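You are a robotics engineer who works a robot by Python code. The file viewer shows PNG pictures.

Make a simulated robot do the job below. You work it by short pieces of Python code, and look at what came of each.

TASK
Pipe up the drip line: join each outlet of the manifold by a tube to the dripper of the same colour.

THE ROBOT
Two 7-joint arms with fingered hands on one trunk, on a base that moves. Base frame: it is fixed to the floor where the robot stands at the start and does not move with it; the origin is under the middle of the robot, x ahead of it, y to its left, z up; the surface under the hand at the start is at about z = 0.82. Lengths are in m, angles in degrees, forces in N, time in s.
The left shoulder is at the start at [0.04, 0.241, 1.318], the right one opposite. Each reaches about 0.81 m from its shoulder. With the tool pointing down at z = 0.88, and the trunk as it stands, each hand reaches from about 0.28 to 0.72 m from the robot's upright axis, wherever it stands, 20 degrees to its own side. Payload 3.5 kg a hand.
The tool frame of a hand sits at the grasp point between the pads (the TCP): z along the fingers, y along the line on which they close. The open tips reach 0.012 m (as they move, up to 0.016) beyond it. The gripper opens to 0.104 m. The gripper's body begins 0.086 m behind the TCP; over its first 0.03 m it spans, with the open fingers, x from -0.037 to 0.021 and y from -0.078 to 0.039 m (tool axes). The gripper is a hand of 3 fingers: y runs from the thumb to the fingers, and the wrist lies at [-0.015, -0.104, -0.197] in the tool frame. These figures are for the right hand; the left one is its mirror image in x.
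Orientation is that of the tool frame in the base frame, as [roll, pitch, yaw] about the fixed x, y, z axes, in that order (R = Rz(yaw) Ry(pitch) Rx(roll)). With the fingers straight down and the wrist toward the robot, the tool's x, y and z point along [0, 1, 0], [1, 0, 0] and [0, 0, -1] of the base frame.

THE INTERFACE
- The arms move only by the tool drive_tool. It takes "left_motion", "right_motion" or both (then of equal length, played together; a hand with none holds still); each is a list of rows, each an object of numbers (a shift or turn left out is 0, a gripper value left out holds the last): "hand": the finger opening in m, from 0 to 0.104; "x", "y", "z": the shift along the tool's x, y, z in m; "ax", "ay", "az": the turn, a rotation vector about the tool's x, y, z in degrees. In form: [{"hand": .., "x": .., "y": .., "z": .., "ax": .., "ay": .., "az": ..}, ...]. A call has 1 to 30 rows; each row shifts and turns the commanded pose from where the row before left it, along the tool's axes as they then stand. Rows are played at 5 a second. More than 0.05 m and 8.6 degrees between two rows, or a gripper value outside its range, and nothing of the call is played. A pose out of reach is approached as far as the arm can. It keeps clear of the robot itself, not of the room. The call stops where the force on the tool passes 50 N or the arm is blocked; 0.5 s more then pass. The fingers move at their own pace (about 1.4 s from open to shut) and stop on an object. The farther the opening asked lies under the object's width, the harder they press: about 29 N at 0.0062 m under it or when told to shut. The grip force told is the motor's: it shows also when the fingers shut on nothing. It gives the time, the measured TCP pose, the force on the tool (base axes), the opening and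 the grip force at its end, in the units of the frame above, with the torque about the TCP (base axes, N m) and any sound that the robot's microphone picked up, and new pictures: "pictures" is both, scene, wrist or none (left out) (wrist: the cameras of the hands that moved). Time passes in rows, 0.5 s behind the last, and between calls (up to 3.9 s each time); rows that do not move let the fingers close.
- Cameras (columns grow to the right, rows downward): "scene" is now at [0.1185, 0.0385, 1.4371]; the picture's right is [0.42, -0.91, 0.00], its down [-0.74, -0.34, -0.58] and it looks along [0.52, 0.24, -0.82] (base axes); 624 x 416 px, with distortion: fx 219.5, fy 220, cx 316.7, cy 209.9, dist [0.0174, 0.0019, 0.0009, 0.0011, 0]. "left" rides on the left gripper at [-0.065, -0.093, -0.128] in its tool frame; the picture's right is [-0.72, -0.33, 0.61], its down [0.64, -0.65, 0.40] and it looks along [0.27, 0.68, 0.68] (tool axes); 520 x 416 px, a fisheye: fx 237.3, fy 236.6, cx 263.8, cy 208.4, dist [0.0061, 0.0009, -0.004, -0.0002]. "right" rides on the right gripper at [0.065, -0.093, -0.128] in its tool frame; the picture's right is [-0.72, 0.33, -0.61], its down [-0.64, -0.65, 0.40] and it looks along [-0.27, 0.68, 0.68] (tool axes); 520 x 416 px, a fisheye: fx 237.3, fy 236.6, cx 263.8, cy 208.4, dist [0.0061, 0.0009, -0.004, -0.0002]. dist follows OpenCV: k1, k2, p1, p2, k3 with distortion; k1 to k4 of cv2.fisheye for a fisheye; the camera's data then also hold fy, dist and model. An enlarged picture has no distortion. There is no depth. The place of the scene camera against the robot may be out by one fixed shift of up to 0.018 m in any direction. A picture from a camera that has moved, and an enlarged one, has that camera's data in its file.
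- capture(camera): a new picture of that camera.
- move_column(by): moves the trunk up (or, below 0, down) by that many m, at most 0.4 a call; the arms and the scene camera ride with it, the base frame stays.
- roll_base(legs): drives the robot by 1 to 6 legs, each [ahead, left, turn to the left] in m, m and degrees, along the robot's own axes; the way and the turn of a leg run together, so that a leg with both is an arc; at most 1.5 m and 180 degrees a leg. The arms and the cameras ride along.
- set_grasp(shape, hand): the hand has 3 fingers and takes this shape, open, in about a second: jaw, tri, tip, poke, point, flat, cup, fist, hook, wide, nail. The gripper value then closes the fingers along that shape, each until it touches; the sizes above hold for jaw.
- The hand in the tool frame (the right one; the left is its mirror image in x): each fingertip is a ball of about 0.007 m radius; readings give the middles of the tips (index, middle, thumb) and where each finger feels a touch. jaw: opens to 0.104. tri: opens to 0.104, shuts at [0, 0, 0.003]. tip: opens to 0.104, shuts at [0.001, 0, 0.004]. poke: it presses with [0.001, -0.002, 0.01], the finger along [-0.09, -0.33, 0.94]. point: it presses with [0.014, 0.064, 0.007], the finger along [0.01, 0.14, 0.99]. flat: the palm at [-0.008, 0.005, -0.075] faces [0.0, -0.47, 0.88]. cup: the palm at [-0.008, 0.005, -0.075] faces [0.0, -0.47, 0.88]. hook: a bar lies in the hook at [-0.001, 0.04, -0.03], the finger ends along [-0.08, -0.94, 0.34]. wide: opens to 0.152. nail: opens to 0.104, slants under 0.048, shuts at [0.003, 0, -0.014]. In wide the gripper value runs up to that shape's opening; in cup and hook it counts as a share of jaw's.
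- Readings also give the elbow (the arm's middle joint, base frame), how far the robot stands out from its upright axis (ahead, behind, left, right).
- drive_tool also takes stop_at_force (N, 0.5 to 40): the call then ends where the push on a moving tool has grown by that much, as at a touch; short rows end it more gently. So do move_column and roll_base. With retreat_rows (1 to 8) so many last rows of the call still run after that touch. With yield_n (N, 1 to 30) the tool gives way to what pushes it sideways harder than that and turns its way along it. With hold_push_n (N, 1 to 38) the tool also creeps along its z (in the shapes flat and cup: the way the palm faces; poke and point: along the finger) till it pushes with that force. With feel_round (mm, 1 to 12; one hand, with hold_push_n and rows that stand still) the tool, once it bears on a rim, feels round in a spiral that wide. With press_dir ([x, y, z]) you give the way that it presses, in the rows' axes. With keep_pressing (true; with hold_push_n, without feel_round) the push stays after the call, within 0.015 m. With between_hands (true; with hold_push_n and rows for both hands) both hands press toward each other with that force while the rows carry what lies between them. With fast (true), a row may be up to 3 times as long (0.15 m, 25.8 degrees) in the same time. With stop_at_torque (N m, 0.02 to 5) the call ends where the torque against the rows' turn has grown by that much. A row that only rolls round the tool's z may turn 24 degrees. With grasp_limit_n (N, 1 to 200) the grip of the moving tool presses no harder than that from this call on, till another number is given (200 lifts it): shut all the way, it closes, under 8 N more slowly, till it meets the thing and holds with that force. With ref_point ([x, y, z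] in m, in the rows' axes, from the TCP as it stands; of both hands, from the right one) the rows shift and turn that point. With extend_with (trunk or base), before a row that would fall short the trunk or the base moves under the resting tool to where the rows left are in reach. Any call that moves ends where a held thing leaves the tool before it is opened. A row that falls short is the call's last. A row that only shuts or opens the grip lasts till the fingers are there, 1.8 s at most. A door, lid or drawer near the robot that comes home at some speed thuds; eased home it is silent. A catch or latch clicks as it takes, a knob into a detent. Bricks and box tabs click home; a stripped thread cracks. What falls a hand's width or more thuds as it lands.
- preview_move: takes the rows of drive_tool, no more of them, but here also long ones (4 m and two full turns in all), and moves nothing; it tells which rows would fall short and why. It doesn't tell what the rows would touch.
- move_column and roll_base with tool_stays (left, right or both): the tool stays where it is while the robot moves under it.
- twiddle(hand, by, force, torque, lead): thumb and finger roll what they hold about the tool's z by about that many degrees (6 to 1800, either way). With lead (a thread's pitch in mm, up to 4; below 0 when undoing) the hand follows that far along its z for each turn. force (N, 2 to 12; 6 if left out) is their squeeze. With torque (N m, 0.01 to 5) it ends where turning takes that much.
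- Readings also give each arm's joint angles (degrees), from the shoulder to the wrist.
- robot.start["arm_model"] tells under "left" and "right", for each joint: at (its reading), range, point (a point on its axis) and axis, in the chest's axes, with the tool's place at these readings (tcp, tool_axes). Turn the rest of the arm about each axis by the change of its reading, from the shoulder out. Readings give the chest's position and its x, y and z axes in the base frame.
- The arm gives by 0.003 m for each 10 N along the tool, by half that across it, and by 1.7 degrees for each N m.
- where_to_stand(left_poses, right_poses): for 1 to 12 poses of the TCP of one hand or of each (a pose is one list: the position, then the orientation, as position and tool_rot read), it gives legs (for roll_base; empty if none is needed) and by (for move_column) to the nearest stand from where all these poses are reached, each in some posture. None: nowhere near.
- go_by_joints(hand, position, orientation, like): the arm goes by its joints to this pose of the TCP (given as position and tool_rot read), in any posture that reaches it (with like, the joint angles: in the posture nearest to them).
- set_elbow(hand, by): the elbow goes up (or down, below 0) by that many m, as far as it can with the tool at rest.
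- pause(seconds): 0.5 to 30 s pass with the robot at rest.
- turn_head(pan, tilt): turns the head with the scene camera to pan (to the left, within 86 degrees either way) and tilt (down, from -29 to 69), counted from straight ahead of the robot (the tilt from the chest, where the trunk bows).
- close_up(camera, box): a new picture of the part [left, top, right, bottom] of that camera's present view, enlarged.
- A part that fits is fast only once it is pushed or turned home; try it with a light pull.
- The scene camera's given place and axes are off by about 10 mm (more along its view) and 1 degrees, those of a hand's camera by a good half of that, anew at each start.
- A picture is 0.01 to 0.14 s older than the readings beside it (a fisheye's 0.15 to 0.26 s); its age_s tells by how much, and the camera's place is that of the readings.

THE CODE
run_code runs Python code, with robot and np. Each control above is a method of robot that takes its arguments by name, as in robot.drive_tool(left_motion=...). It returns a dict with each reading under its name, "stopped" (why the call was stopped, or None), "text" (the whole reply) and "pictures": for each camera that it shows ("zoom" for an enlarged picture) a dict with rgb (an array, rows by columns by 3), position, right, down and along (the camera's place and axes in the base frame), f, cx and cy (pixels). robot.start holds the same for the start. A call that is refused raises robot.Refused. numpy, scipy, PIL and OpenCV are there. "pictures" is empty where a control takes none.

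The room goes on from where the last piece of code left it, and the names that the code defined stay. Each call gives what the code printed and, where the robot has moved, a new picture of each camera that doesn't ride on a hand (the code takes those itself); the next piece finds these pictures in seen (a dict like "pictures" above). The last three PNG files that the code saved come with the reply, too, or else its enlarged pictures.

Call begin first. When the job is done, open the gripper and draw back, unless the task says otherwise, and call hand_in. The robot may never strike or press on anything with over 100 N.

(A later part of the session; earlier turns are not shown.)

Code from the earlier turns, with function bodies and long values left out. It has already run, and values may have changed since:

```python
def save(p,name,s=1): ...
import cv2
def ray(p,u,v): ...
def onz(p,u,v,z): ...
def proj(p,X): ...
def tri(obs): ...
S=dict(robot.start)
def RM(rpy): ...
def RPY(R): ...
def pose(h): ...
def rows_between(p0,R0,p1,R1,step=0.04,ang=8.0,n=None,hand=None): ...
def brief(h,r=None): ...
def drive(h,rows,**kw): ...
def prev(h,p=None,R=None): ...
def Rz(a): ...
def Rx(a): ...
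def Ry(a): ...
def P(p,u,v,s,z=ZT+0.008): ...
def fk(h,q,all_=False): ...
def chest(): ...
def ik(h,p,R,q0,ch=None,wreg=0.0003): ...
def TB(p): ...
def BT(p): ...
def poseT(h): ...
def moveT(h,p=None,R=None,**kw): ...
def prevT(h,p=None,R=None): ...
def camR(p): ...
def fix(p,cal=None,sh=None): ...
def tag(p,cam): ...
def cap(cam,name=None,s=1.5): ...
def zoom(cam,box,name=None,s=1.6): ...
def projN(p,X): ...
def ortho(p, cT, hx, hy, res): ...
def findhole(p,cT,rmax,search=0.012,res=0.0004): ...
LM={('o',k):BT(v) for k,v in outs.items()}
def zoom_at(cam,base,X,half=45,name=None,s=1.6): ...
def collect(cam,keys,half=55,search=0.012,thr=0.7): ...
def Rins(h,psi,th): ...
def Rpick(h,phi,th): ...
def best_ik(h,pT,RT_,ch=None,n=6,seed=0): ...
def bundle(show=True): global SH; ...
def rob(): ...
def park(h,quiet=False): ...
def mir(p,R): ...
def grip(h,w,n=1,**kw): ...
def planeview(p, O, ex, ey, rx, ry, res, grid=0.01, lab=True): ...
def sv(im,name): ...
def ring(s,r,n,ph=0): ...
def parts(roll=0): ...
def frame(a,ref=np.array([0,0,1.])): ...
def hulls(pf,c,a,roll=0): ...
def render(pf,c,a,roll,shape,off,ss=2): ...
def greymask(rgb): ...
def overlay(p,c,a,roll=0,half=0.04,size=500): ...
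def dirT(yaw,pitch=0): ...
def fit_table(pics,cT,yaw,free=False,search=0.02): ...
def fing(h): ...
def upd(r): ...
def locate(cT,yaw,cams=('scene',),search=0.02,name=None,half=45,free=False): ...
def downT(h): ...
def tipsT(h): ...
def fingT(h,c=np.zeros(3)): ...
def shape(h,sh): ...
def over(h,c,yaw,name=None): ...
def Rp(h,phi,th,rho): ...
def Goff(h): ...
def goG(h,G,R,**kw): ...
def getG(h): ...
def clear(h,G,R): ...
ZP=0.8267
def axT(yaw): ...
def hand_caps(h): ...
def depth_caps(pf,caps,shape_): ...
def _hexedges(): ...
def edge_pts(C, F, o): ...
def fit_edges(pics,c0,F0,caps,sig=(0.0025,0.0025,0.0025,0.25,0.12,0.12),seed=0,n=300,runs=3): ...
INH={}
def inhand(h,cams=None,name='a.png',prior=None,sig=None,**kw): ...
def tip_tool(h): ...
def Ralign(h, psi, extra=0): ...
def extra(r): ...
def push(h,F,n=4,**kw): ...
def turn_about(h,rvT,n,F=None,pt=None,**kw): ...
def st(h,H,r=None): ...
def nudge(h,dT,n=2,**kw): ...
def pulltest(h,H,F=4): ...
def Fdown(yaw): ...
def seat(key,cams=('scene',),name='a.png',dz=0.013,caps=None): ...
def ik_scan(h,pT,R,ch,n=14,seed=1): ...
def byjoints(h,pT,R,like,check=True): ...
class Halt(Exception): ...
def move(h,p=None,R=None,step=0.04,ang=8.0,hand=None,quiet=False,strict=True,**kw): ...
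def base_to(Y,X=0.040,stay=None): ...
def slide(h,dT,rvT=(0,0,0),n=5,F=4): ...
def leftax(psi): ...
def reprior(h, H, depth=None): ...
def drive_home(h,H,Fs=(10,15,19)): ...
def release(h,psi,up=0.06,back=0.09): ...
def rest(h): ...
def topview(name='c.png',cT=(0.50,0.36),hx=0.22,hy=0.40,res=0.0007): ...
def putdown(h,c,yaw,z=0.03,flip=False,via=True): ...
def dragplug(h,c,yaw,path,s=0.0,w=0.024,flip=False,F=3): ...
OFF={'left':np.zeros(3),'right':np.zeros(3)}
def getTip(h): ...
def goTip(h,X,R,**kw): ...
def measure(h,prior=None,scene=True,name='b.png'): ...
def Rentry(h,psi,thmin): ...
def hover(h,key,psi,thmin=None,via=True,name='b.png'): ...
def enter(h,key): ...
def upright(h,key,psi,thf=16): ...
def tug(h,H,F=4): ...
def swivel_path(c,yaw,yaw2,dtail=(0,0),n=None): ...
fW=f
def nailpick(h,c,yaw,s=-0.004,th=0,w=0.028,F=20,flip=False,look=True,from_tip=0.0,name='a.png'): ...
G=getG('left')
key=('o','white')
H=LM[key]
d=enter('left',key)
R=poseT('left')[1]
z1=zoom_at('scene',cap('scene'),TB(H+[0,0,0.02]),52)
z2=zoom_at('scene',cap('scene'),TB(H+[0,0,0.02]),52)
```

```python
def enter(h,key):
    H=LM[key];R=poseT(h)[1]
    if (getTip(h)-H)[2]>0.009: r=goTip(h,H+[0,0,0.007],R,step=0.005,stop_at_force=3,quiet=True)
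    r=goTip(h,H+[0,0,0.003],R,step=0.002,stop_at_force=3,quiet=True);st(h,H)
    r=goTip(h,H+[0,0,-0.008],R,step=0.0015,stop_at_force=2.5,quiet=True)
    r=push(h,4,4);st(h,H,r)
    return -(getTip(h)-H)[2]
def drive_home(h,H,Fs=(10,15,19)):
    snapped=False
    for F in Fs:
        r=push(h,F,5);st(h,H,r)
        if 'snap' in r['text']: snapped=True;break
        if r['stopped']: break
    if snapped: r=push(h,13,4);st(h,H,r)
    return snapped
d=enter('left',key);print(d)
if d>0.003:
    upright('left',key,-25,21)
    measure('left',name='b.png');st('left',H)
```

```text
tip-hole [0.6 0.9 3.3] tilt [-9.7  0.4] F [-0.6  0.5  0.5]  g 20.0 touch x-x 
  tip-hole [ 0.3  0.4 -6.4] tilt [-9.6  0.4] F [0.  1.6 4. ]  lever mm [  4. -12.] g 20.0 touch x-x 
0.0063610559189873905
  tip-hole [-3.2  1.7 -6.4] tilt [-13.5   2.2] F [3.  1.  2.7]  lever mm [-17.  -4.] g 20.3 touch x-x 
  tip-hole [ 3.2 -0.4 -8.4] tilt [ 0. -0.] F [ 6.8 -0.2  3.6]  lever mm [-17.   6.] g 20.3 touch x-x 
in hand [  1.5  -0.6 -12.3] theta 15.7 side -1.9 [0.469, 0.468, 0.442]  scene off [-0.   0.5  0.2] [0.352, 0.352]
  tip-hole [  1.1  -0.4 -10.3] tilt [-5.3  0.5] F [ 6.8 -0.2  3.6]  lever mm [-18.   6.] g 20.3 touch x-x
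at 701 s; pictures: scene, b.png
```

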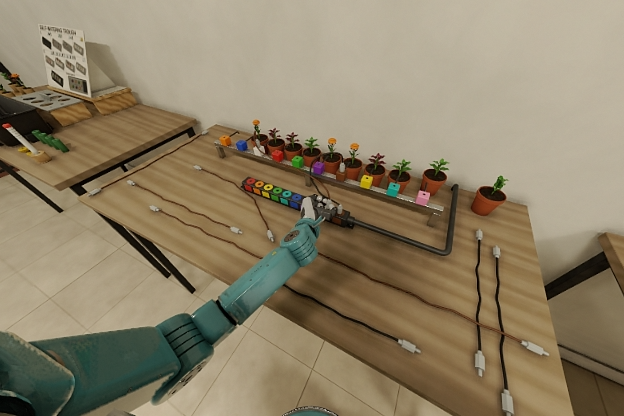

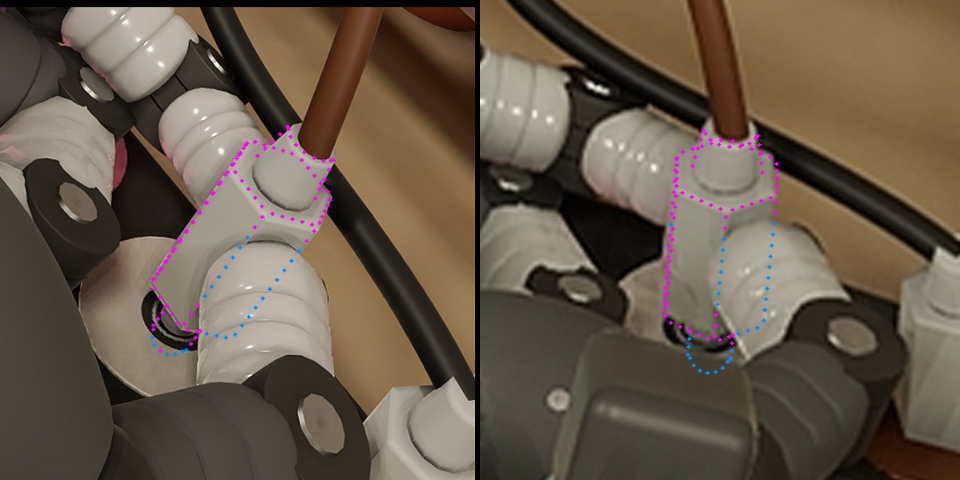

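```python
ok=drive_home('left',H,(10,15,19));print(ok)
measure('left',name='b.png');st('left',H)
```

```text
tip-hole [  1.8   0.1 -11.9] tilt [-5.   0.7] F [5.8 0.6 8.8]  lever mm [-7. -3.] g 19.8 touch x-x 
  tip-hole [  0.3   0.1 -14.8] tilt [-5.1  0.9] F [ 5.1  2.2 10.1]  lever mm [-4.  8.] g 20.1 touch xxx 
  tip-hole [  1.8   1.1 -16.1] tilt [-4.9  1.3] F [ 4.3  1.9 18.8]  lever mm [-2. 17.] g 19.6 touch xxx 
   >> heard: snap
  tip-hole [  1.6   0.9 -16. ] tilt [-5.1  1.2] F [ 5.   1.6 12.4]  lever mm [-5. 18.] g 19.8 touch xxx 
True
in hand [  1.4  -0.3 -12.4] theta 17.6 side -1.5 [0.478, 0.477, 0.47]  scene off [-0.4 -0.1 -0.4] [0.353, 0.346]
  tip-hole [  2.    0.4 -16.6] tilt [-3.2  0.8] F [ 5.   1.6 12.4]  lever mm [-6. 18.] g 19.8 touch xxx
at 706 s; pictures: scene, b.png
```

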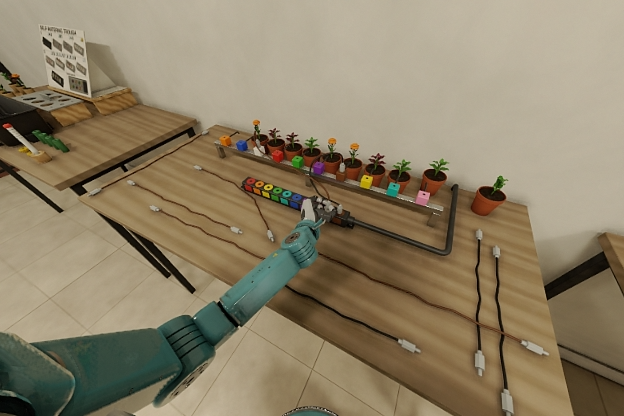

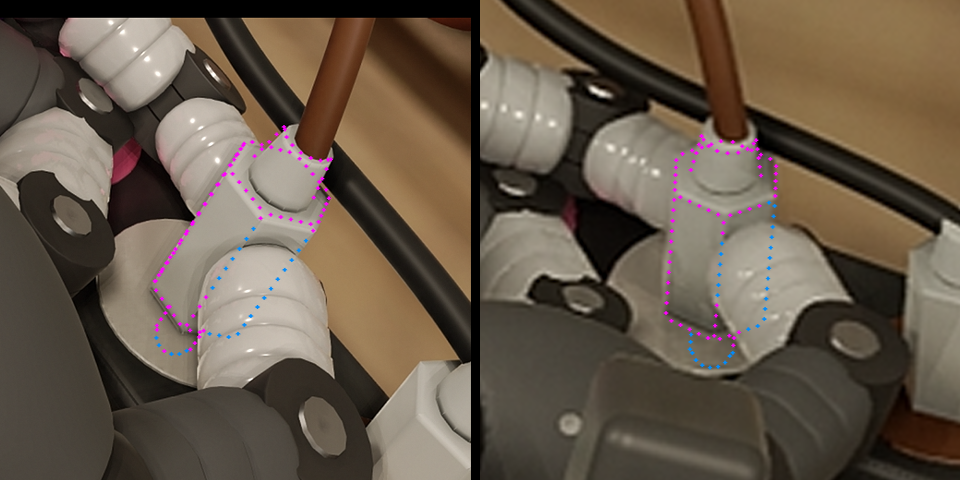

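```python
RAYC={'left':0.003,'right':0.0}
def tip_tool(h):
    ct,Ft=INH[h];sg=1 if h=='right' else -1;v=ct-np.array([0.065*sg,-0.093,-0.128]);return ct+0.024*Ft[:,0]-RAYC[h]*v/np.linalg.norm(v)
release('left',-25);rest('left')
upd(robot.turn_head(pan=10,tilt=48))
g=seat(('o','white'),('scene',))
f=locate([0.478,0.197],90,name=None)
zoom_at('scene',cap('scene'),TB([0.58,0.15,0.86]),150,'b.png',1.7)
```

```text
left: p=[0.3944, 0.4037, 1.0985] rpy=[-179.8, 25.0, 127.0] F=[-0.2, -0.5, 0.2] w=0.0325 g=0.0 q=[37.7, 74.3, -11.6, 127.4, 65.0, -79.1, 73.8]
('o', 'white') centre-hole [ 0.5 -1.1 11.9] gap -0.1 tilt [-3.3 -0.2] vertex 22 [0.437, 0.451, 0.447]
plug [0.4769 0.2052 0.8267] yaw 89.3 score 0.82
at 716 s; pictures: scene, a.png, b.png
```

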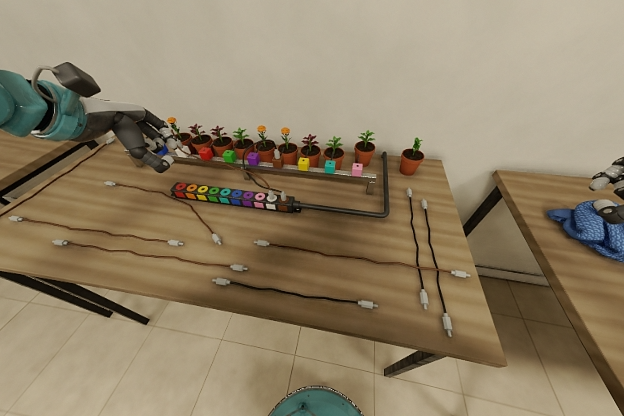

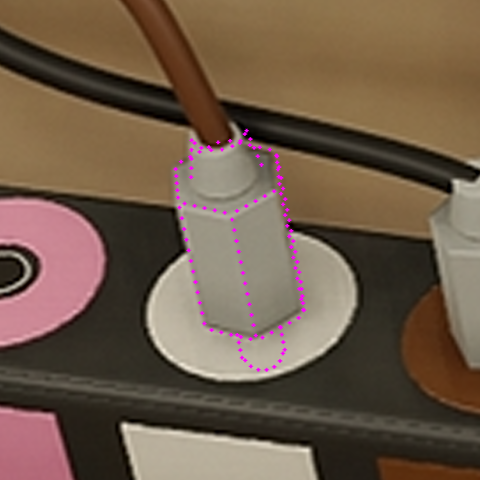

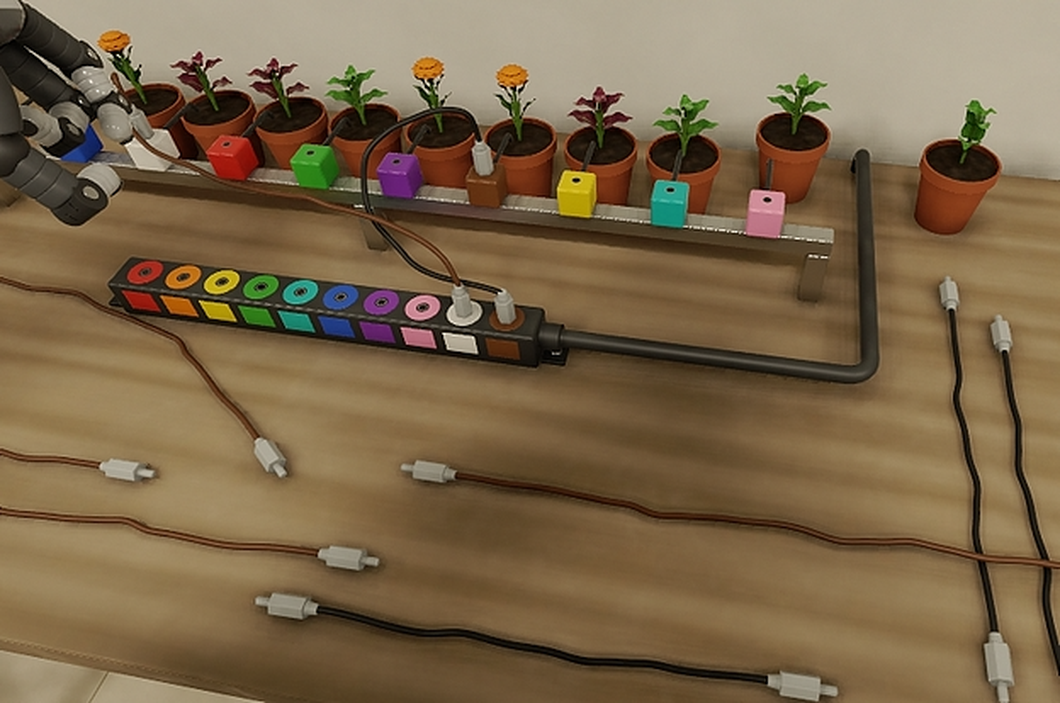

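```python
def lookat(H):
    c,hd=rob();upd(robot.turn_head(pan=float(np.clip(np.degrees(np.arctan2(H[1]-c[1],H[0]-0.15)),-40,40)),tilt=45))
def approach(h,key,psi,front=0.05,thmin=None,zlow=0.005,name='b.png'):
    H=LM[key];thmin=(7 if key[0]=='o' else 3) if thmin is None else thmin;lookat(H)
    R=Rins(h,psi,thmin+4);goG(h,H+[-front-0.01,0,0.07],R,step=0.02,ang=6,quiet=True);upd(robot.pause(seconds=0.5))
    sc=measure(h,name=None,scene=False)
    if sc<0.42:
        sg=1 if h=='right' else -1;sc=measure(h,prior=(Goff(h)+[-0.003*sg,0,0.002],np.array([[-sg,0,0],[0,1,0],[0,0,-sg]],float)),name=name,scene=False)
    R,ex=Rentry(h,psi,thmin)
    if ex>20: raise Halt('large tilt')
    goTip(h,H+[-front,0,zlow+0.002],R,step=0.012,stop_at_force=3,quiet=True)
    goTip(h,H+[-0.015,0,zlow+0.001],R,step=0.008,stop_at_force=3,quiet=True)
    r=goTip(h,H+[0,0,zlow],R,step=0.005,stop_at_force=3,quiet=True);upd(robot.pause(seconds=0.5))
    measure(h,name=name);st(h,H,r);print('  q',S[h+'_joint angles'],'elbow',BT(S[h+'_elbow']))
nailpick('left',f['c'],f['yaw'],s=-0.0055)
G=getG('left');goG('left',G+[0.01,0.01,0.07],poseT('left')[1],step=0.015,quiet=True)
goG('left',[0.52,0.24,0.94],Rins('left',-60,45),step=0.02,ang=6,quiet=True)
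base_to(0.01)
key=('o','pink');H=LM[key]
approach('left',key,-25)
zoom_at('scene',cap('scene'),TB([0.60,0.15,0.88]),120,'c.png',1.5)
```

```text
plug [0.4768 0.2068 0.8267] yaw 89.4 score 0.71
  w 0.0286 g 0.0 F [0.1, -1.0, 0.5] | idx [21.4, -4.3, 0.2] [18.8, -7.7, -6.6] | mid  None | th [-20.6, -4.3, 1.3] None
  w 0.0078 g 20.1 F [1.3, 0.1, 0.2] | idx [10.3, -1.2, -0.8] [6.7, -0.9, -0.3] | mid  None | th [-13.6, -0.9, 0.6] [-9.3, -0.5, -1.1]
base (array([0.0408, 0.0086, 1.219 ]), np.float64(-0.11074768595352147))
in hand [  3.3  -1.2 -14. ] theta -5.4 side -1.7 [0.574, 0.573, 0.573] 
in hand [  6.9  -1.7 -14.5] theta -15.9 side -5.8 [0.472, 0.457, 0.454]  scene off [-0.2  1.4  0.4] [0.402, 0.401]
  tip-hole [-4.4  1.8  4.3] tilt [-21.8   5.7] F [ 1.   0.4 -0.2]  g 20.1 touch x-x 
  q [15.2, -1.8, 0.4, 82.4, -66.8, -12.8, 149.9] elbow [0.1337 0.2399 0.923 ]
at 746 s; pictures: scene, a.png, b.png, c.png
```

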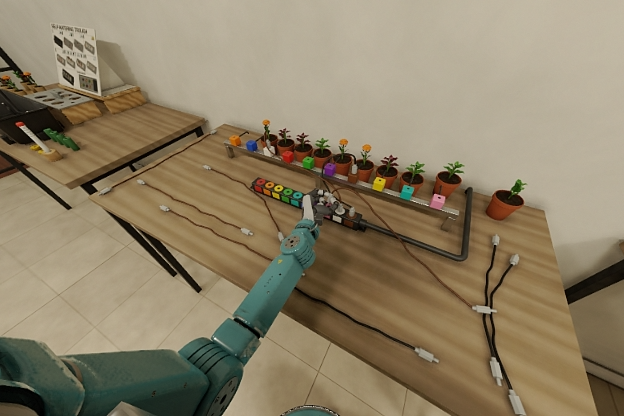

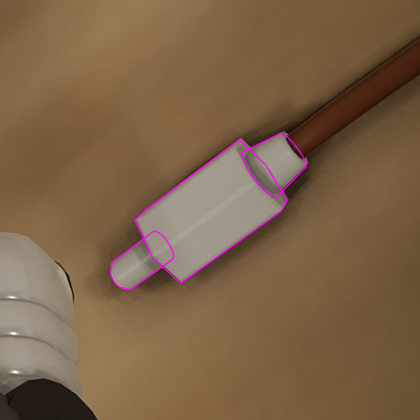

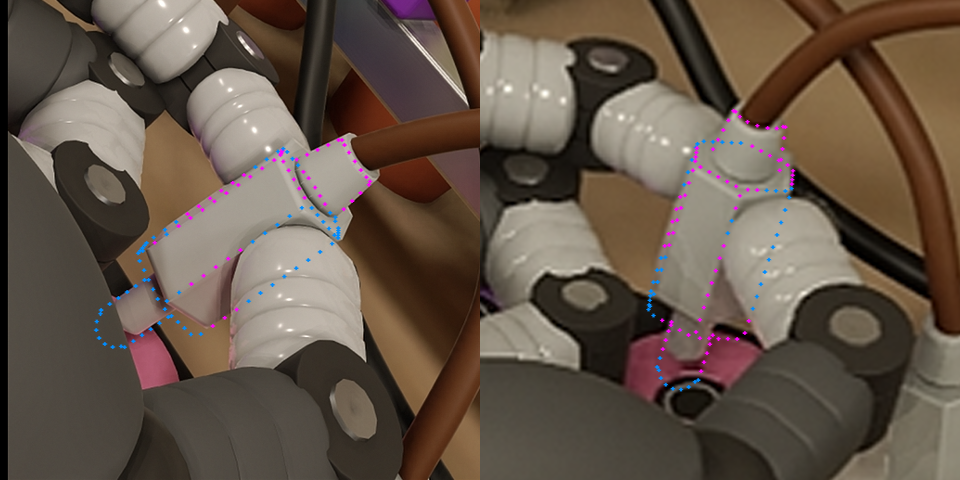

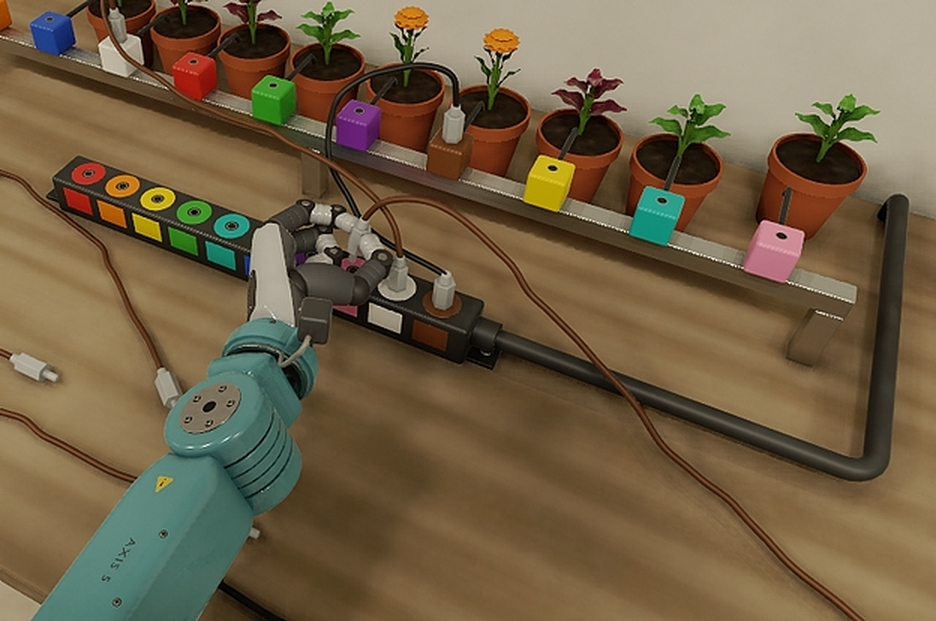

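```python
import inspect
_old=hand_caps
def hand_caps(h):
    s=1 if h=='right' else -1;T=np.array(S[h+'_fingertips']);p,R=pose(h);v=lambda x,y,z:np.array([x*s,y,z])
    if S[h+'_shape']=='nail':
        ip=v(0.001,T[2][1]-0.0205,-0.021);dip=v(0.004,T[0][1]+0.018,-0.0165)
        C=[(T[2]-[0,0.001,0],ip,0.0078),(ip,v(0,-0.041,-0.05),0.009),(v(0,-0.037,-0.064),v(0,-0.03,-0.09),0.0135),(T[0]+[0,0.003,0],dip,0.006),(dip,v(0.006,0.048,-0.037),0.0075),(v(-0.009,0.033,-0.031),v(-0.009,0.003,-0.034),0.006)]
        return [(p+R@a,p+R@b,r) for a,b,r in C]
    return _old(h)
def measure(h,prior=None,scene=True,name='b.png',tight=False):
    p,R=pose(h);sg=1 if h=='right' else -1;T=np.array(S[h+'_fingertips']);ct,Ft=prior or INH[h];ct=ct.copy();ct[1]=(T[0][1]+T[2][1])/2+0.0005
    a=Ft[:,0];b=np.array([0,1.,0])-a*a[1];b/=np.linalg.norm(b);F0=np.array([a,b,np.cross(a,b)]).T
    caps=hand_caps(h);z1=zoom_at(h,cap(h),p+R@ct,50)
    f=fit_edges([z1],p+R@ct,R@F0,caps,sig=(0.0015,0.0004,0.0018,0.2,0.08,0.04) if tight else (0.0025,0.0005,0.0025,0.2,0.13,0.05),runs=4);ct=R.T@(f['c']-p);Ft=R.T@f['F'];INH[h]=(ct,Ft);a=Ft[:,0];img=f['img'];txt=''
    if scene:
        z2=zoom_at('scene',cap('scene'),f['c'],52)
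        g=fit_edges([z2],f['c'],f['F'],caps,sig=(0.002,0.002,0.002,0.08,0.02,0.02),runs=2);img=np.hstack([img,g['img']])
        c1=p+R@(tip_tool(h)-0.014*a)
        d=(g['c']+0.01*g['F'][:,0])-c1;v=f['c']-fix(z2)['position'];v/=np.linalg.norm(v);d=BT(d-v*(d@v))
        OFF[h]=d if g['scores'][0]>0.25 and np.linalg.norm(d)<0.005 else np.zeros(3);txt=' scene off %s %s'%((d*1000).round(1),g['scores'])
    print('in hand',(ct*1000).round(1),'theta %.1f side %.1f'%(np.degrees(np.arctan2(a[2],-sg*a[0])),np.degrees(np.arcsin(a[1]))),f['scores'],txt)
    if name: sv(cv2.resize(img,None,fx=0.8,fy=0.8,interpolation=cv2.INTER_AREA),name)
    return f['scores'][0]
def nominal(h,th=-5,x=0.002):
    sg=1 if h=='right' else -1;c,s_=np.cos(np.radians(th)),np.sin(np.radians(th));a=np.array([-sg*c,0,s_]);b=np.array([0,1.,0])
    return np.array([-x*sg,-0.001,-0.0135]),np.array([a,b,np.cross(a,b)]).T
measure('left',prior=nominal('left'),tight=True);st('left',H)
```

```text
in hand [  5.3  -1.4 -14.2] theta -6.3 side 1.4 [0.506, 0.506, 0.505, 0.499]  scene off [1.  1.5 1.6] [0.475, 0.475]
  tip-hole [2.  3.  5.8] tilt [-10.5   8.4] F [ 1.   0.4 -0.2]  g 20.1 touch x-x
at 746 s; pictures: b.png
```

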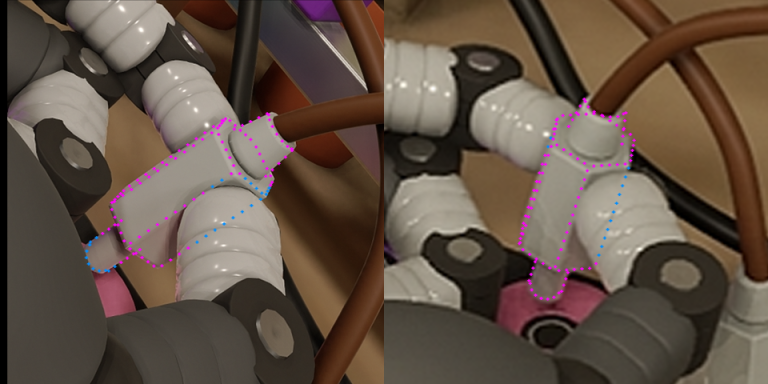

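```python
def thfinal(h,key):
    sg=1 if h=='right' else -1;x=-sg*INH[h][0][0]   # how far the body's middle lies toward the stem
    return float(np.clip((22-2.0*x*1000) if key[0]=='o' else (18-2.5*x*1000),12 if key[0]=='o' else 7,22))
def plug_in(h,key,psi):
    H=LM[key];thf=thfinal(h,key);d=enter(h,key)
    if d<0.002: raise Halt('not in the hole')
    upright(h,key,psi,thf)
    ok=drive_home(h,H,(9,14,19))
    if not ok:
        r=push(h,2,6);r=push(h,17,6);st(h,H,r);ok='snap' in r['text']
    print('SNAP' if ok else 'no snap');return ok
ok=plug_in('left',key,-25)
if ok:
    release('left',-25);rest('left');g=seat(key,('scene',))
else: measure('left',tight=True)
```

```text
tip-hole [-1.9  1.   4.1] tilt [-10.5   8.4] F [ 0.3  0.3 -0.8]  g 20.3 touch x-x 
  tip-hole [-0.  -0.7 -5.8] tilt [-10.6   8.3] F [-0.9  0.6  2.8]  lever mm [14. 10.] g 19.7 touch x-x 
  tip-hole [-2.   0.1 -4.9] tilt [-11.7   8.8] F [ 0.1 -1.1  3.9]  lever mm [ 8. 13.] g 20.0 touch x-x 
  tip-hole [ 2.5 -3.2 -6.1] tilt [-0.  0.] F [ 4.1 -0.7  3.4]  lever mm [ 6. -1.] g 19.5 touch x-x 
  tip-hole [ 3.  -3.1 -7.8] tilt [ 0.1 -0. ] F [ 3.1 -0.4  8.7]  lever mm [-3.  4.] g 19.5 touch x-x 
  tip-hole [  2.5  -2.4 -11.2] tilt [ 0.3 -0.1] F [ 3.6  0.7 14.5]  lever mm [0. 0.] g 19.9 touch x-x 
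  tip-hole [  1.9  -2.5 -12.5] tilt [0.4 0. ] F [ 1.5  1.8 18.2]  lever mm [ 2. -2.] g 19.6 touch x-x 
  tip-hole [  3.3  -2.3 -12.3] tilt [ 0.4 -0. ] F [ 1.3  2.  15.2]  lever mm [ 2. -4.] g 20.0 touch x-x 
no snap
in hand [  2.   -0.4 -14.3] theta 8.8 side 1.1 [0.487, 0.487, 0.487, 0.487]  scene off [0.9 0.4 1. ] [0.419, 0.419]
at 759 s; pictures: scene, b.png
```

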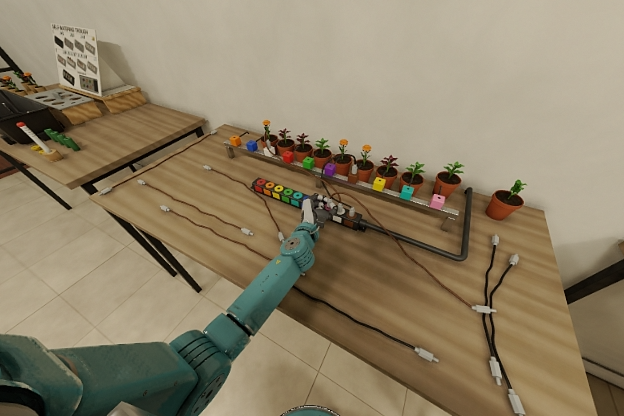

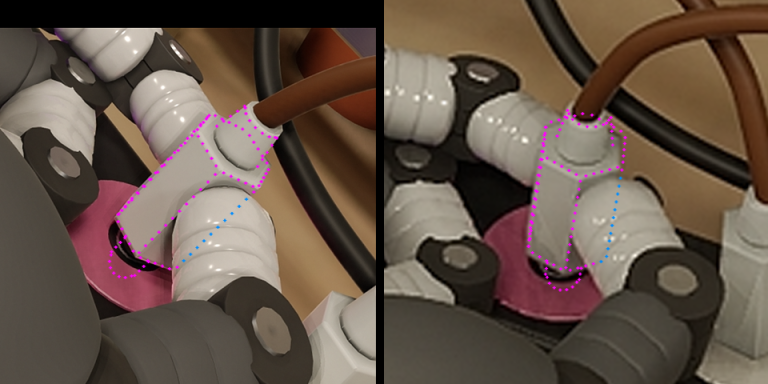

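```python
st('left',H)
p,R=poseT('left');a=R@INH['left'][1][:,0]
r=slide('left',np.r_[a[:2]*0.024,0],4*leftax(-25),n=4,F=8);st('left',H,r)
r=grip('left',0.0,2,grasp_limit_n=26)
ok=drive_home('left',H,(15,19,23));print(ok)
measure('left',prior=nominal('left',12,0.001));st('left',H)
```

```text
tip-hole [ 1.4  0.4 -9.2] tilt [-1.   4.1] F [ 1.3  2.  15.2]  lever mm [ 5. -7.] g 20.0 touch x-x 
  tip-hole [-2.2  2.8 -7.7] tilt [-5.   5.6] F [ 5.  -1.6  8.1]  lever mm [ 4. -9.] g 20.0 touch x-x 
  tip-hole [ -0.8   2.3 -12.5] tilt [-4.8  6. ] F [ 3.7 -0.3 15.6]  lever mm [ 6. 10.] g 25.9 touch xxx 
   >> heard: snap
  tip-hole [ -0.9   2.5 -12.5] tilt [-4.9  6.1] F [ 3.  -0.2 12.4]  lever mm [ 2. 13.] g 26.1 touch xxx 
True
in hand [  2.2  -0.3 -13.8] theta 11.9 side -2.7 [0.463, 0.463, 0.463, 0.462]  scene off [0.6 0.3 0.6] [0.391, 0.391]
  tip-hole [ -0.3   0.2 -13.4] tilt [-3.9  1.3] F [ 3.  -0.2 12.4]  lever mm [ 2. 16.] g 26.1 touch xxx
at 764 s; pictures: scene, b.png
```

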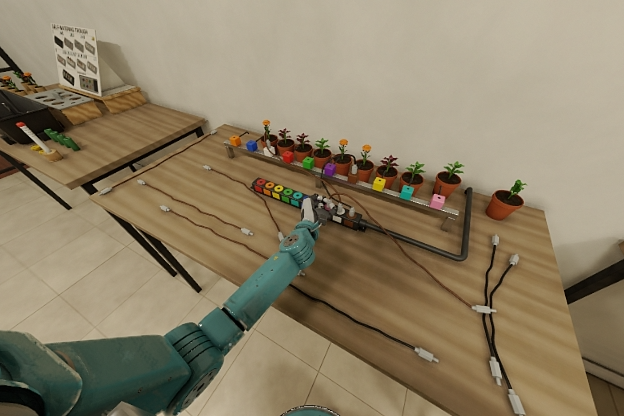

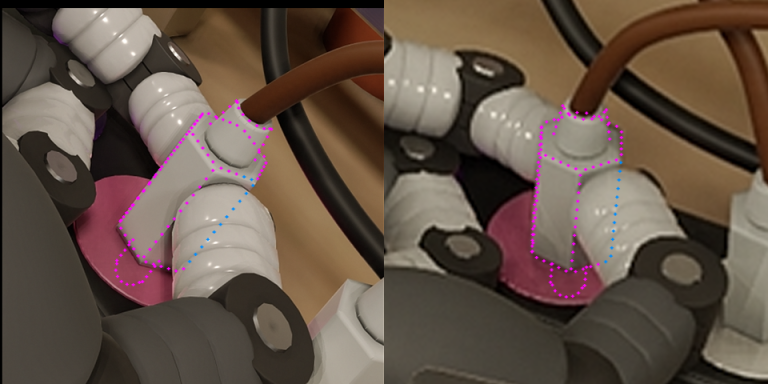

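```python
release('left',-25);rest('left');upd(robot.turn_head(pan=-5,tilt=52));g=seat(key,('scene',))
topview('b.png',cT=(0.55,-0.10),hx=0.26,hy=0.28,res=0.0006)
```

```text
left: p=[0.387, 0.4301, 1.099] rpy=[-179.9, 25.1, 127.1] F=[0.0, -0.1, 0.3] w=0.0325 g=0.1 q=[38.4, 76.6, -13.6, 127.5, 66.0, -76.8, 74.7]
('o', 'pink') centre-hole [ 1.  -1.9 12.3] gap 0.3 tilt [-3.9  2. ] vertex 29 [0.424, 0.449, 0.439]
at 774 s; pictures: scene, a.png, b.png
```

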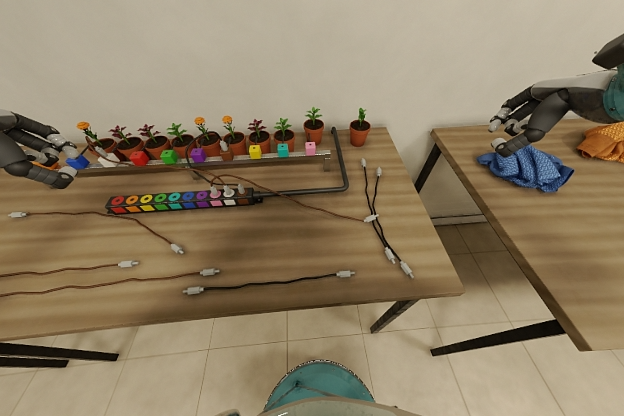

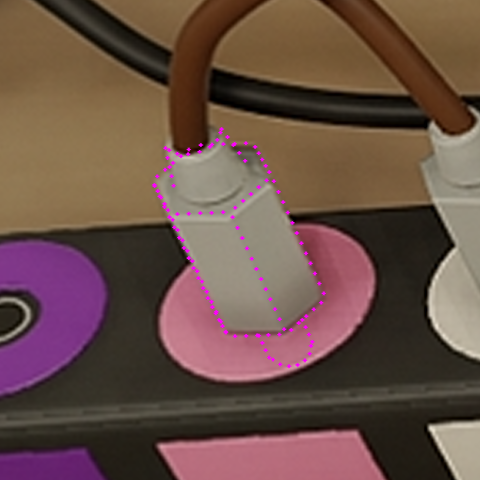

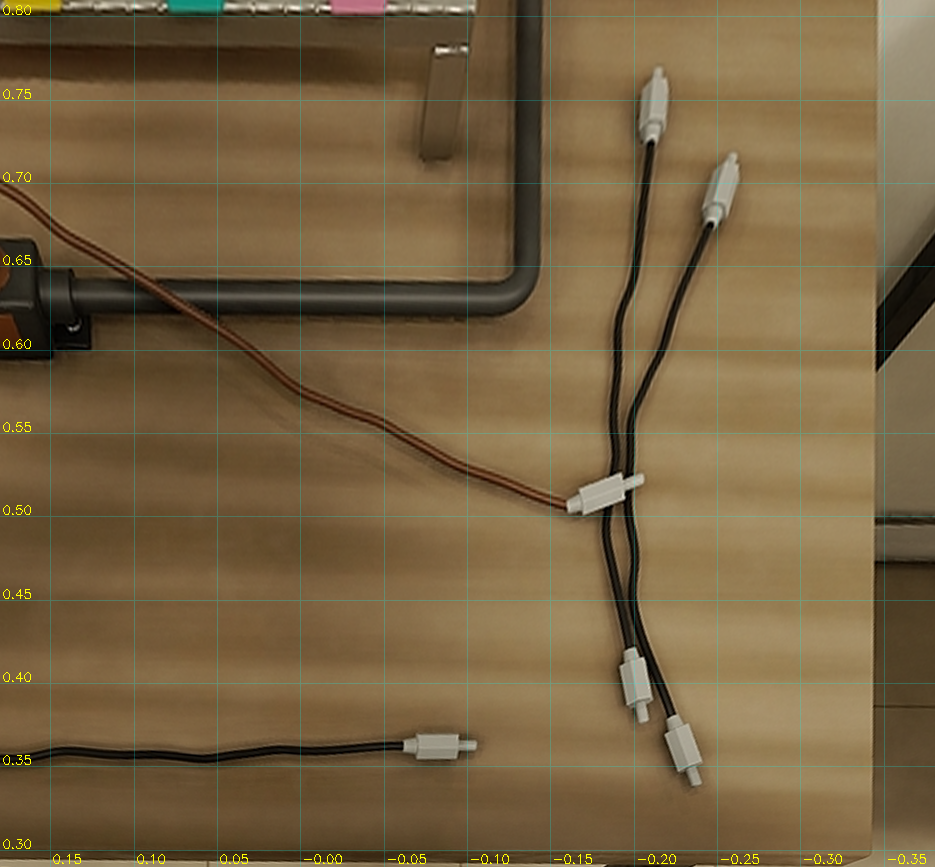

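```python
base_to(0.12);upd(robot.turn_head(pan=-25,tilt=52))
f=locate([0.511,-0.178,0.830],-76,name='b.png')
dragplug('right',f['c'],f['yaw'],[(0.505,-0.145,-85),(0.47,-0.115,-105)],s=-0.007,w=0.027)
rest('right')
topview('c.png',cT=(0.50,-0.10),hx=0.16,hy=0.2,res=0.0006)
```

```text
base (array([0.0393, 0.12  , 1.2202]), np.float64(-0.2126514575144487))
plug [ 0.5119 -0.1807  0.83  ] yaw -69.8 score 0.85
  w 0.0259 g 0.1 F [0.2, -0.3, 0.4] | idx [19.2, 7.1, 4.9] None | mid  None | th [-20.4, -8.2, 6.7] None
  w 0.0079 g 3.4 F [0.7, 0.2, 0.8] | idx [12.0, 4.8, 5.8] [7.5, 2.8, 2.6] | mid  None | th [-11.2, -6.2, 5.1] [-5.9, -5.0, 3.0]
  w 0.0076 g 2.7 F [-0.3, -0.2, 0.3] | idx [10.8, 1.5, -1.3] [6.8, 1.6, -2.0] | mid  None | th [-13.6, -2.0, -0.3] [-8.9, -2.1, -2.4]
  w 0.0076 g 3.2 F [0.7, -0.3, 0.8] | idx [9.8, -2.0, -1.6] [5.6, -0.3, -3.8] | mid  None | th [-10.8, 3.1, 0.5] [-5.5, 1.8, -2.7]
right: p=[0.5056, -0.1057, 1.0999] rpy=[179.9, -24.7, 77.4] F=[0.4, 0.3, -0.1] w=0.0243 g=0.2 q=[36.0, 52.9, 1.9, 126.7, 55.2, -98.5, 62.5]
at 796 s; pictures: scene, b.png, c.png
```

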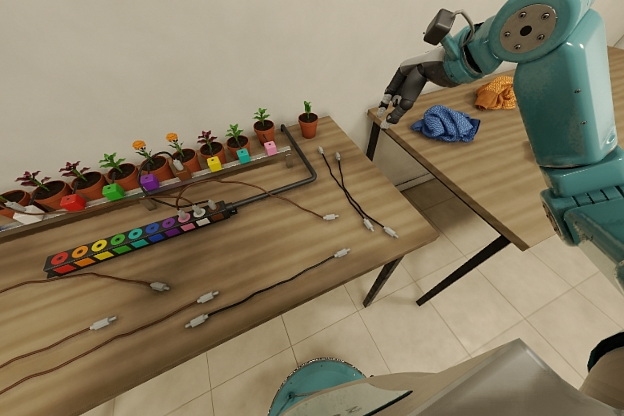

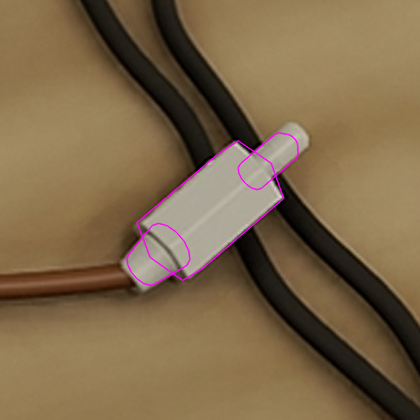

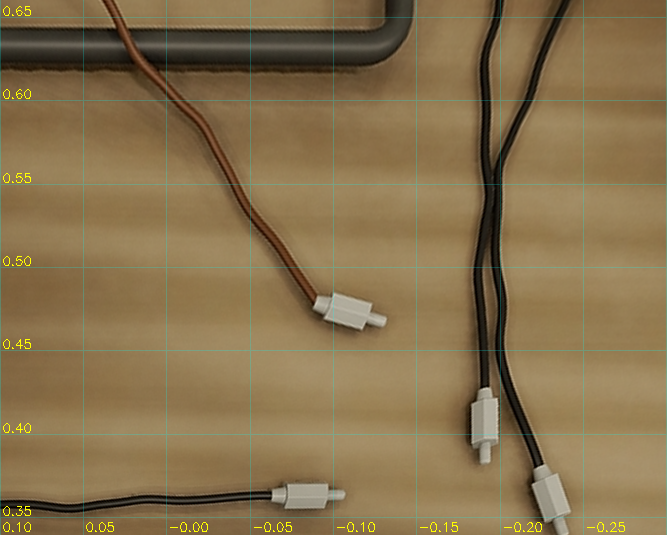

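```python
def rehole(key):
    H=LM[key];z=zoom_at('scene',cap('scene'),TB(H),52);f=findhole(z,H,0.012 if key[0]=='o' else 0.008,0.005)
    if f and f[1]>0.75:
        print('hole',key,((f[2]-H)*1000).round(1),round(f[1],2));LM[key]=H+0.6*(f[2]-H)
    else: print('hole not seen',key)
def approach(h,key,psi,front=0.05,thmin=None,zlow=0.005,name='b.png'):
    thmin=(7 if key[0]=='o' else 3) if thmin is None else thmin;lookat(LM[key]);rehole(key);H=LM[key]
    R=Rins(h,psi,thmin+4);goG(h,H+[-front-0.01,0,0.07],R,step=0.02,ang=6,quiet=True);upd(robot.pause(seconds=0.5))
    sc=measure(h,prior=nominal(h),name=None,scene=False)
    R,ex=Rentry(h,psi,thmin)
    if ex>20 or sc<0.35: measure(h);raise Halt('large tilt or poor fit')
    goTip(h,H+[-front,0,zlow+0.002],R,step=0.012,stop_at_force=3,quiet=True)
    goTip(h,H+[-0.015,0,zlow+0.001],R,step=0.008,stop_at_force=3,quiet=True)
    r=goTip(h,H+[0,0,zlow],R,step=0.005,stop_at_force=3,quiet=True);upd(robot.pause(seconds=0.5))
    measure(h,name=name,tight=True);st(h,H,r);print('  q',S[h+'_joint angles'],'elbow',BT(S[h+'_elbow']))
def drive_home(h,H,Fs=(9,14,17)):
    for F in Fs:
        r=push(h,F,5);st(h,H,r)
        if 'snap' in r['text']: r=push(h,13,3);return True
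        if r['stopped']: return False
    for d in([-0.0015,0,0],[0.0015,0.0015,0],[0.0015,-0.0015,0],[-0.0015,-0.0015,0],[0,0.0015,0]):
        r=slide(h,d,n=2,F=16);st(h,H,r)
        if 'snap' in r['text']: r=push(h,13,3);return True
        if r['stopped']: return False
    return False
def plug_in(h,key,psi):
    H=LM[key];thf=thfinal(h,key);d=enter(h,key)
    if d<0.002: raise Halt('not in the hole')
    upright(h,key,psi,thf);grip(h,0.0,1,grasp_limit_n=25)
    ok=drive_home(h,H)
    print('SNAP' if ok else 'no snap');return ok
f=locate([0.472,-0.108],-103,name=None)
nailpick('right',f['c'],f['yaw'],s=-0.006)
G=getG('right');goG('right',G+[0.01,0.01,0.07],poseT('right')[1],step=0.015,quiet=True)
goG('right',[0.56,-0.10,1.0],Rins('right',55,45),step=0.02,ang=6,quiet=True)
base_to(0.21)
key=('d','pink')
approach('right',key,25,front=0.035);H=LM[key]
zoom_at('scene',cap('scene'),TB([0.66,0.10,0.90]),110,'c.png',1.4)
```

```text
plug [ 0.4734 -0.1084  0.8267] yaw -106.1 score 0.85
plug [ 0.4725 -0.1077  0.8267] yaw -105.9 score 0.82
  w 0.028 g 0.1 F [0.6, 0.3, 1.2] | idx [22.8, 0.9, 1.2] [20.2, 6.4, -6.9] | mid  None | th [-18.4, 13.4, 1.8] None
  w 0.0097 g 19.8 F [-0.5, 0.3, 0.1] | idx [10.0, -1.5, 0.0] [5.5, -1.8, -0.8] | mid  None | th [-12.6, 5.4, 0.2] [-7.5, 2.5, -1.2]
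base (array([0.0396, 0.2097, 1.2206]), np.float64(-0.20700467346925855))
hole ('d', 'pink') [ 0.3 -0.9  0. ] 0.94
in hand [ -4.4  -0.8 -11.8] theta -2.8 side -0.7 [0.508, 0.508, 0.508, 0.505] 
in hand [ -4.   -0.6 -13.7] theta -5.4 side -0.7 [0.496, 0.496, 0.496, 0.496]  scene off [ 0.5 -1.1  1.3] [0.475, 0.474]
  tip-hole [-2.8 -3.7  6.7] tilt [-7.6 -3.8] F [-0.2  0.   0.5]  g 20.1 touch x-x 
  q [38.1, -2.6, 0.5, 59.9, -77.7, -13.2, 162.7] elbow [ 0.2392 -0.0195  0.9744]
at 827 s; pictures: scene, a.png, b.png, c.png
```

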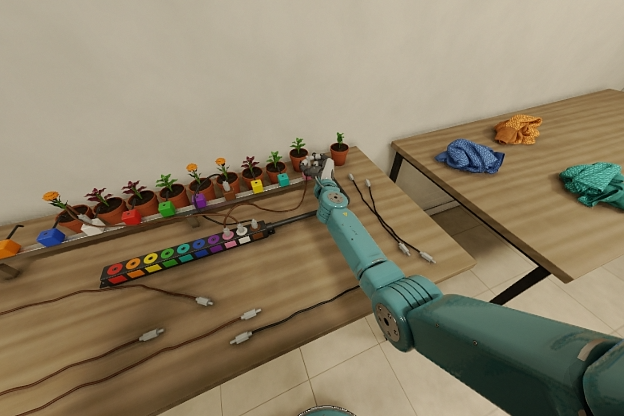

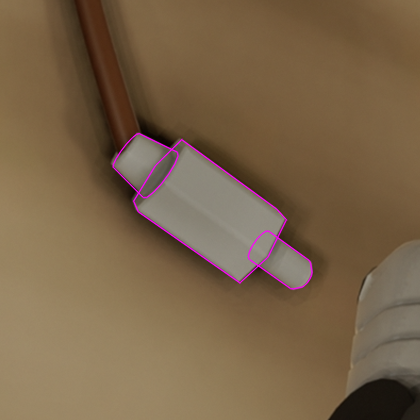

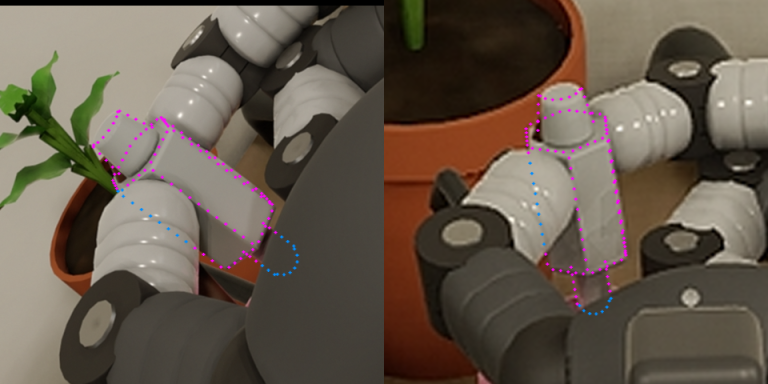

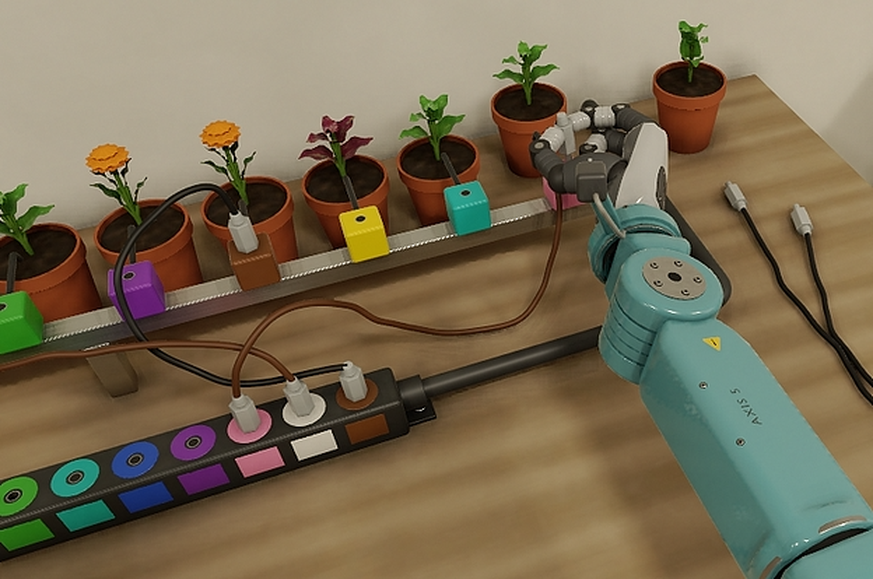

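```python
moveT('left',[0.55,0.30,1.08],Rins('left',-75,55),quiet=True);upd(robot.pause(seconds=0.5))
b=cap('left');z1=zoom_at('left',b,TB(H+[0,0,0.02]),40)
z2=zoom_at('right',cap('right'),TB(H+[0,0,0.01]),70)
sv(np.hstack([cv2.resize(z1['rgb'],(620,620),interpolation=cv2.INTER_CUBIC),cv2.resize(z2['rgb'],(620,620),interpolation=cv2.INTER_CUBIC)]),'a.png')
```

```text
at 830 s; pictures: scene, a.png
```

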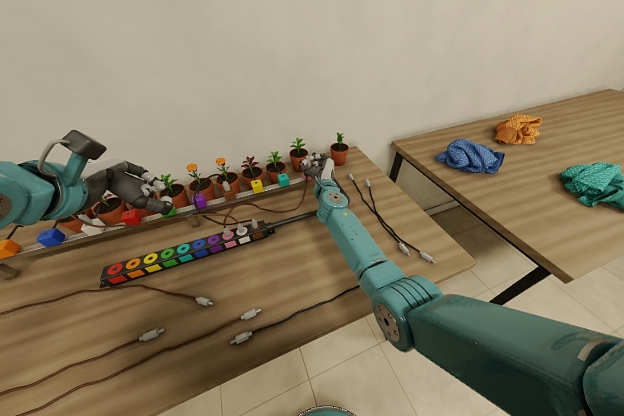

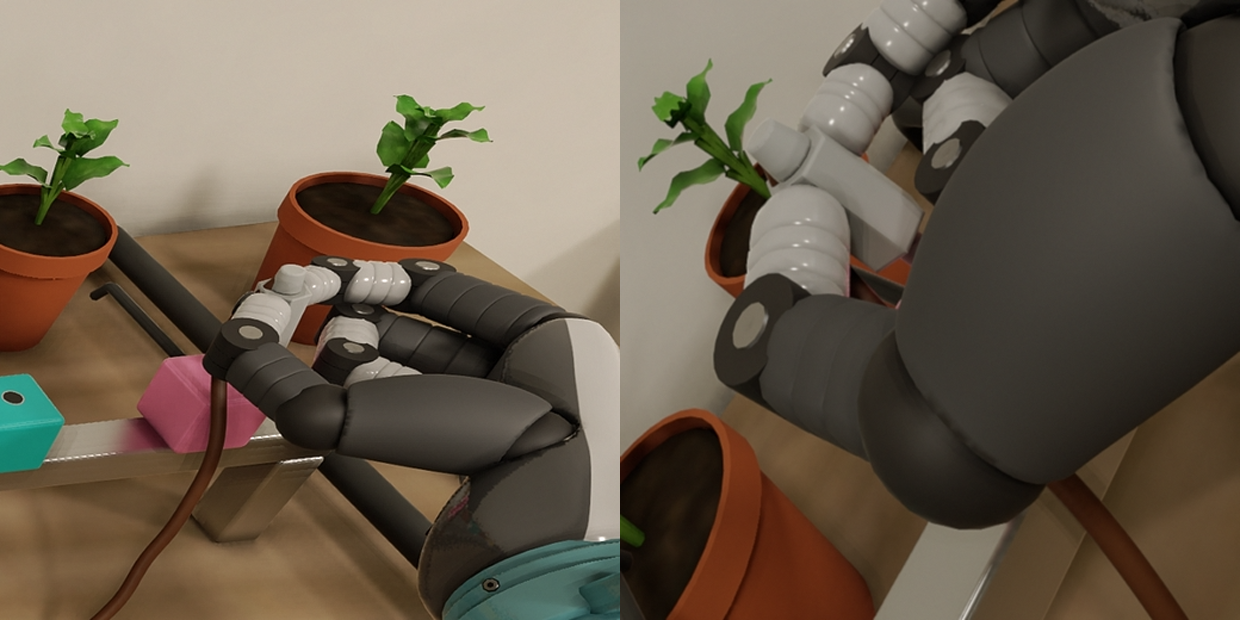

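```python
ok=plug_in('right',key,25)
if ok:
    release('right',25);rest('right');g=seat(key,('scene','left'))
else: measure('right',tight=True)
```

```text
tip-hole [0.5 2.6 3.5] tilt [-7.6 -3.9] F [-0.5  0.   1. ]  g 20.5 touch x-x 
  tip-hole [-1.4  0.3 -2. ] tilt [-7.7 -3.8] F [ 0.1 -1.1  4.2]  lever mm [-4.  5.] g 20.0 touch x-x 
Traceback (most recent call last):
  File "code103", line 2, in <module>
    ok=plug_in('right',key,25)
  File "code101", line 29, in plug_in
    if d<0.002: raise Halt('not in the hole')
                ^^^^^^^^^^^^^^^^^^^^^^^^^^^^^
Halt: not in the hole
at 833 s; pictures: scene
```

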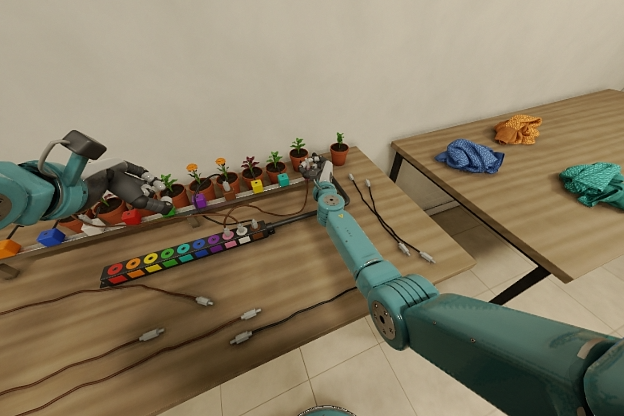

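```python
measure('right',tight=True);st('right',H)
z1=zoom_at('left',cap('left'),TB(H+[0,0,0.015]),40)
z2=zoom_at('scene',cap('scene'),TB(H+[0,0,0.01]),52)
sv(np.hstack([overlay(z1,TB(H+[0,0,0.019]),np.array([0,0,-1.])),overlay(z2,TB(H+[0,0,0.019]),np.array([0,0,-1.]))]),'a.png')
```

```text
in hand [ -2.9  -0.4 -13.2] theta -6.0 side -1.7 [0.509, 0.509, 0.509, 0.508]  scene off [ 0.2 -1.8  1.2] [0.465, 0.465]
  tip-hole [-1.4 -0.  -0.9] tilt [-8.7 -3.1] F [ 0.1 -1.1  4.2]  lever mm [-4.  5.] g 20.0 touch x-x
at 833 s; pictures: b.png, a.png
```

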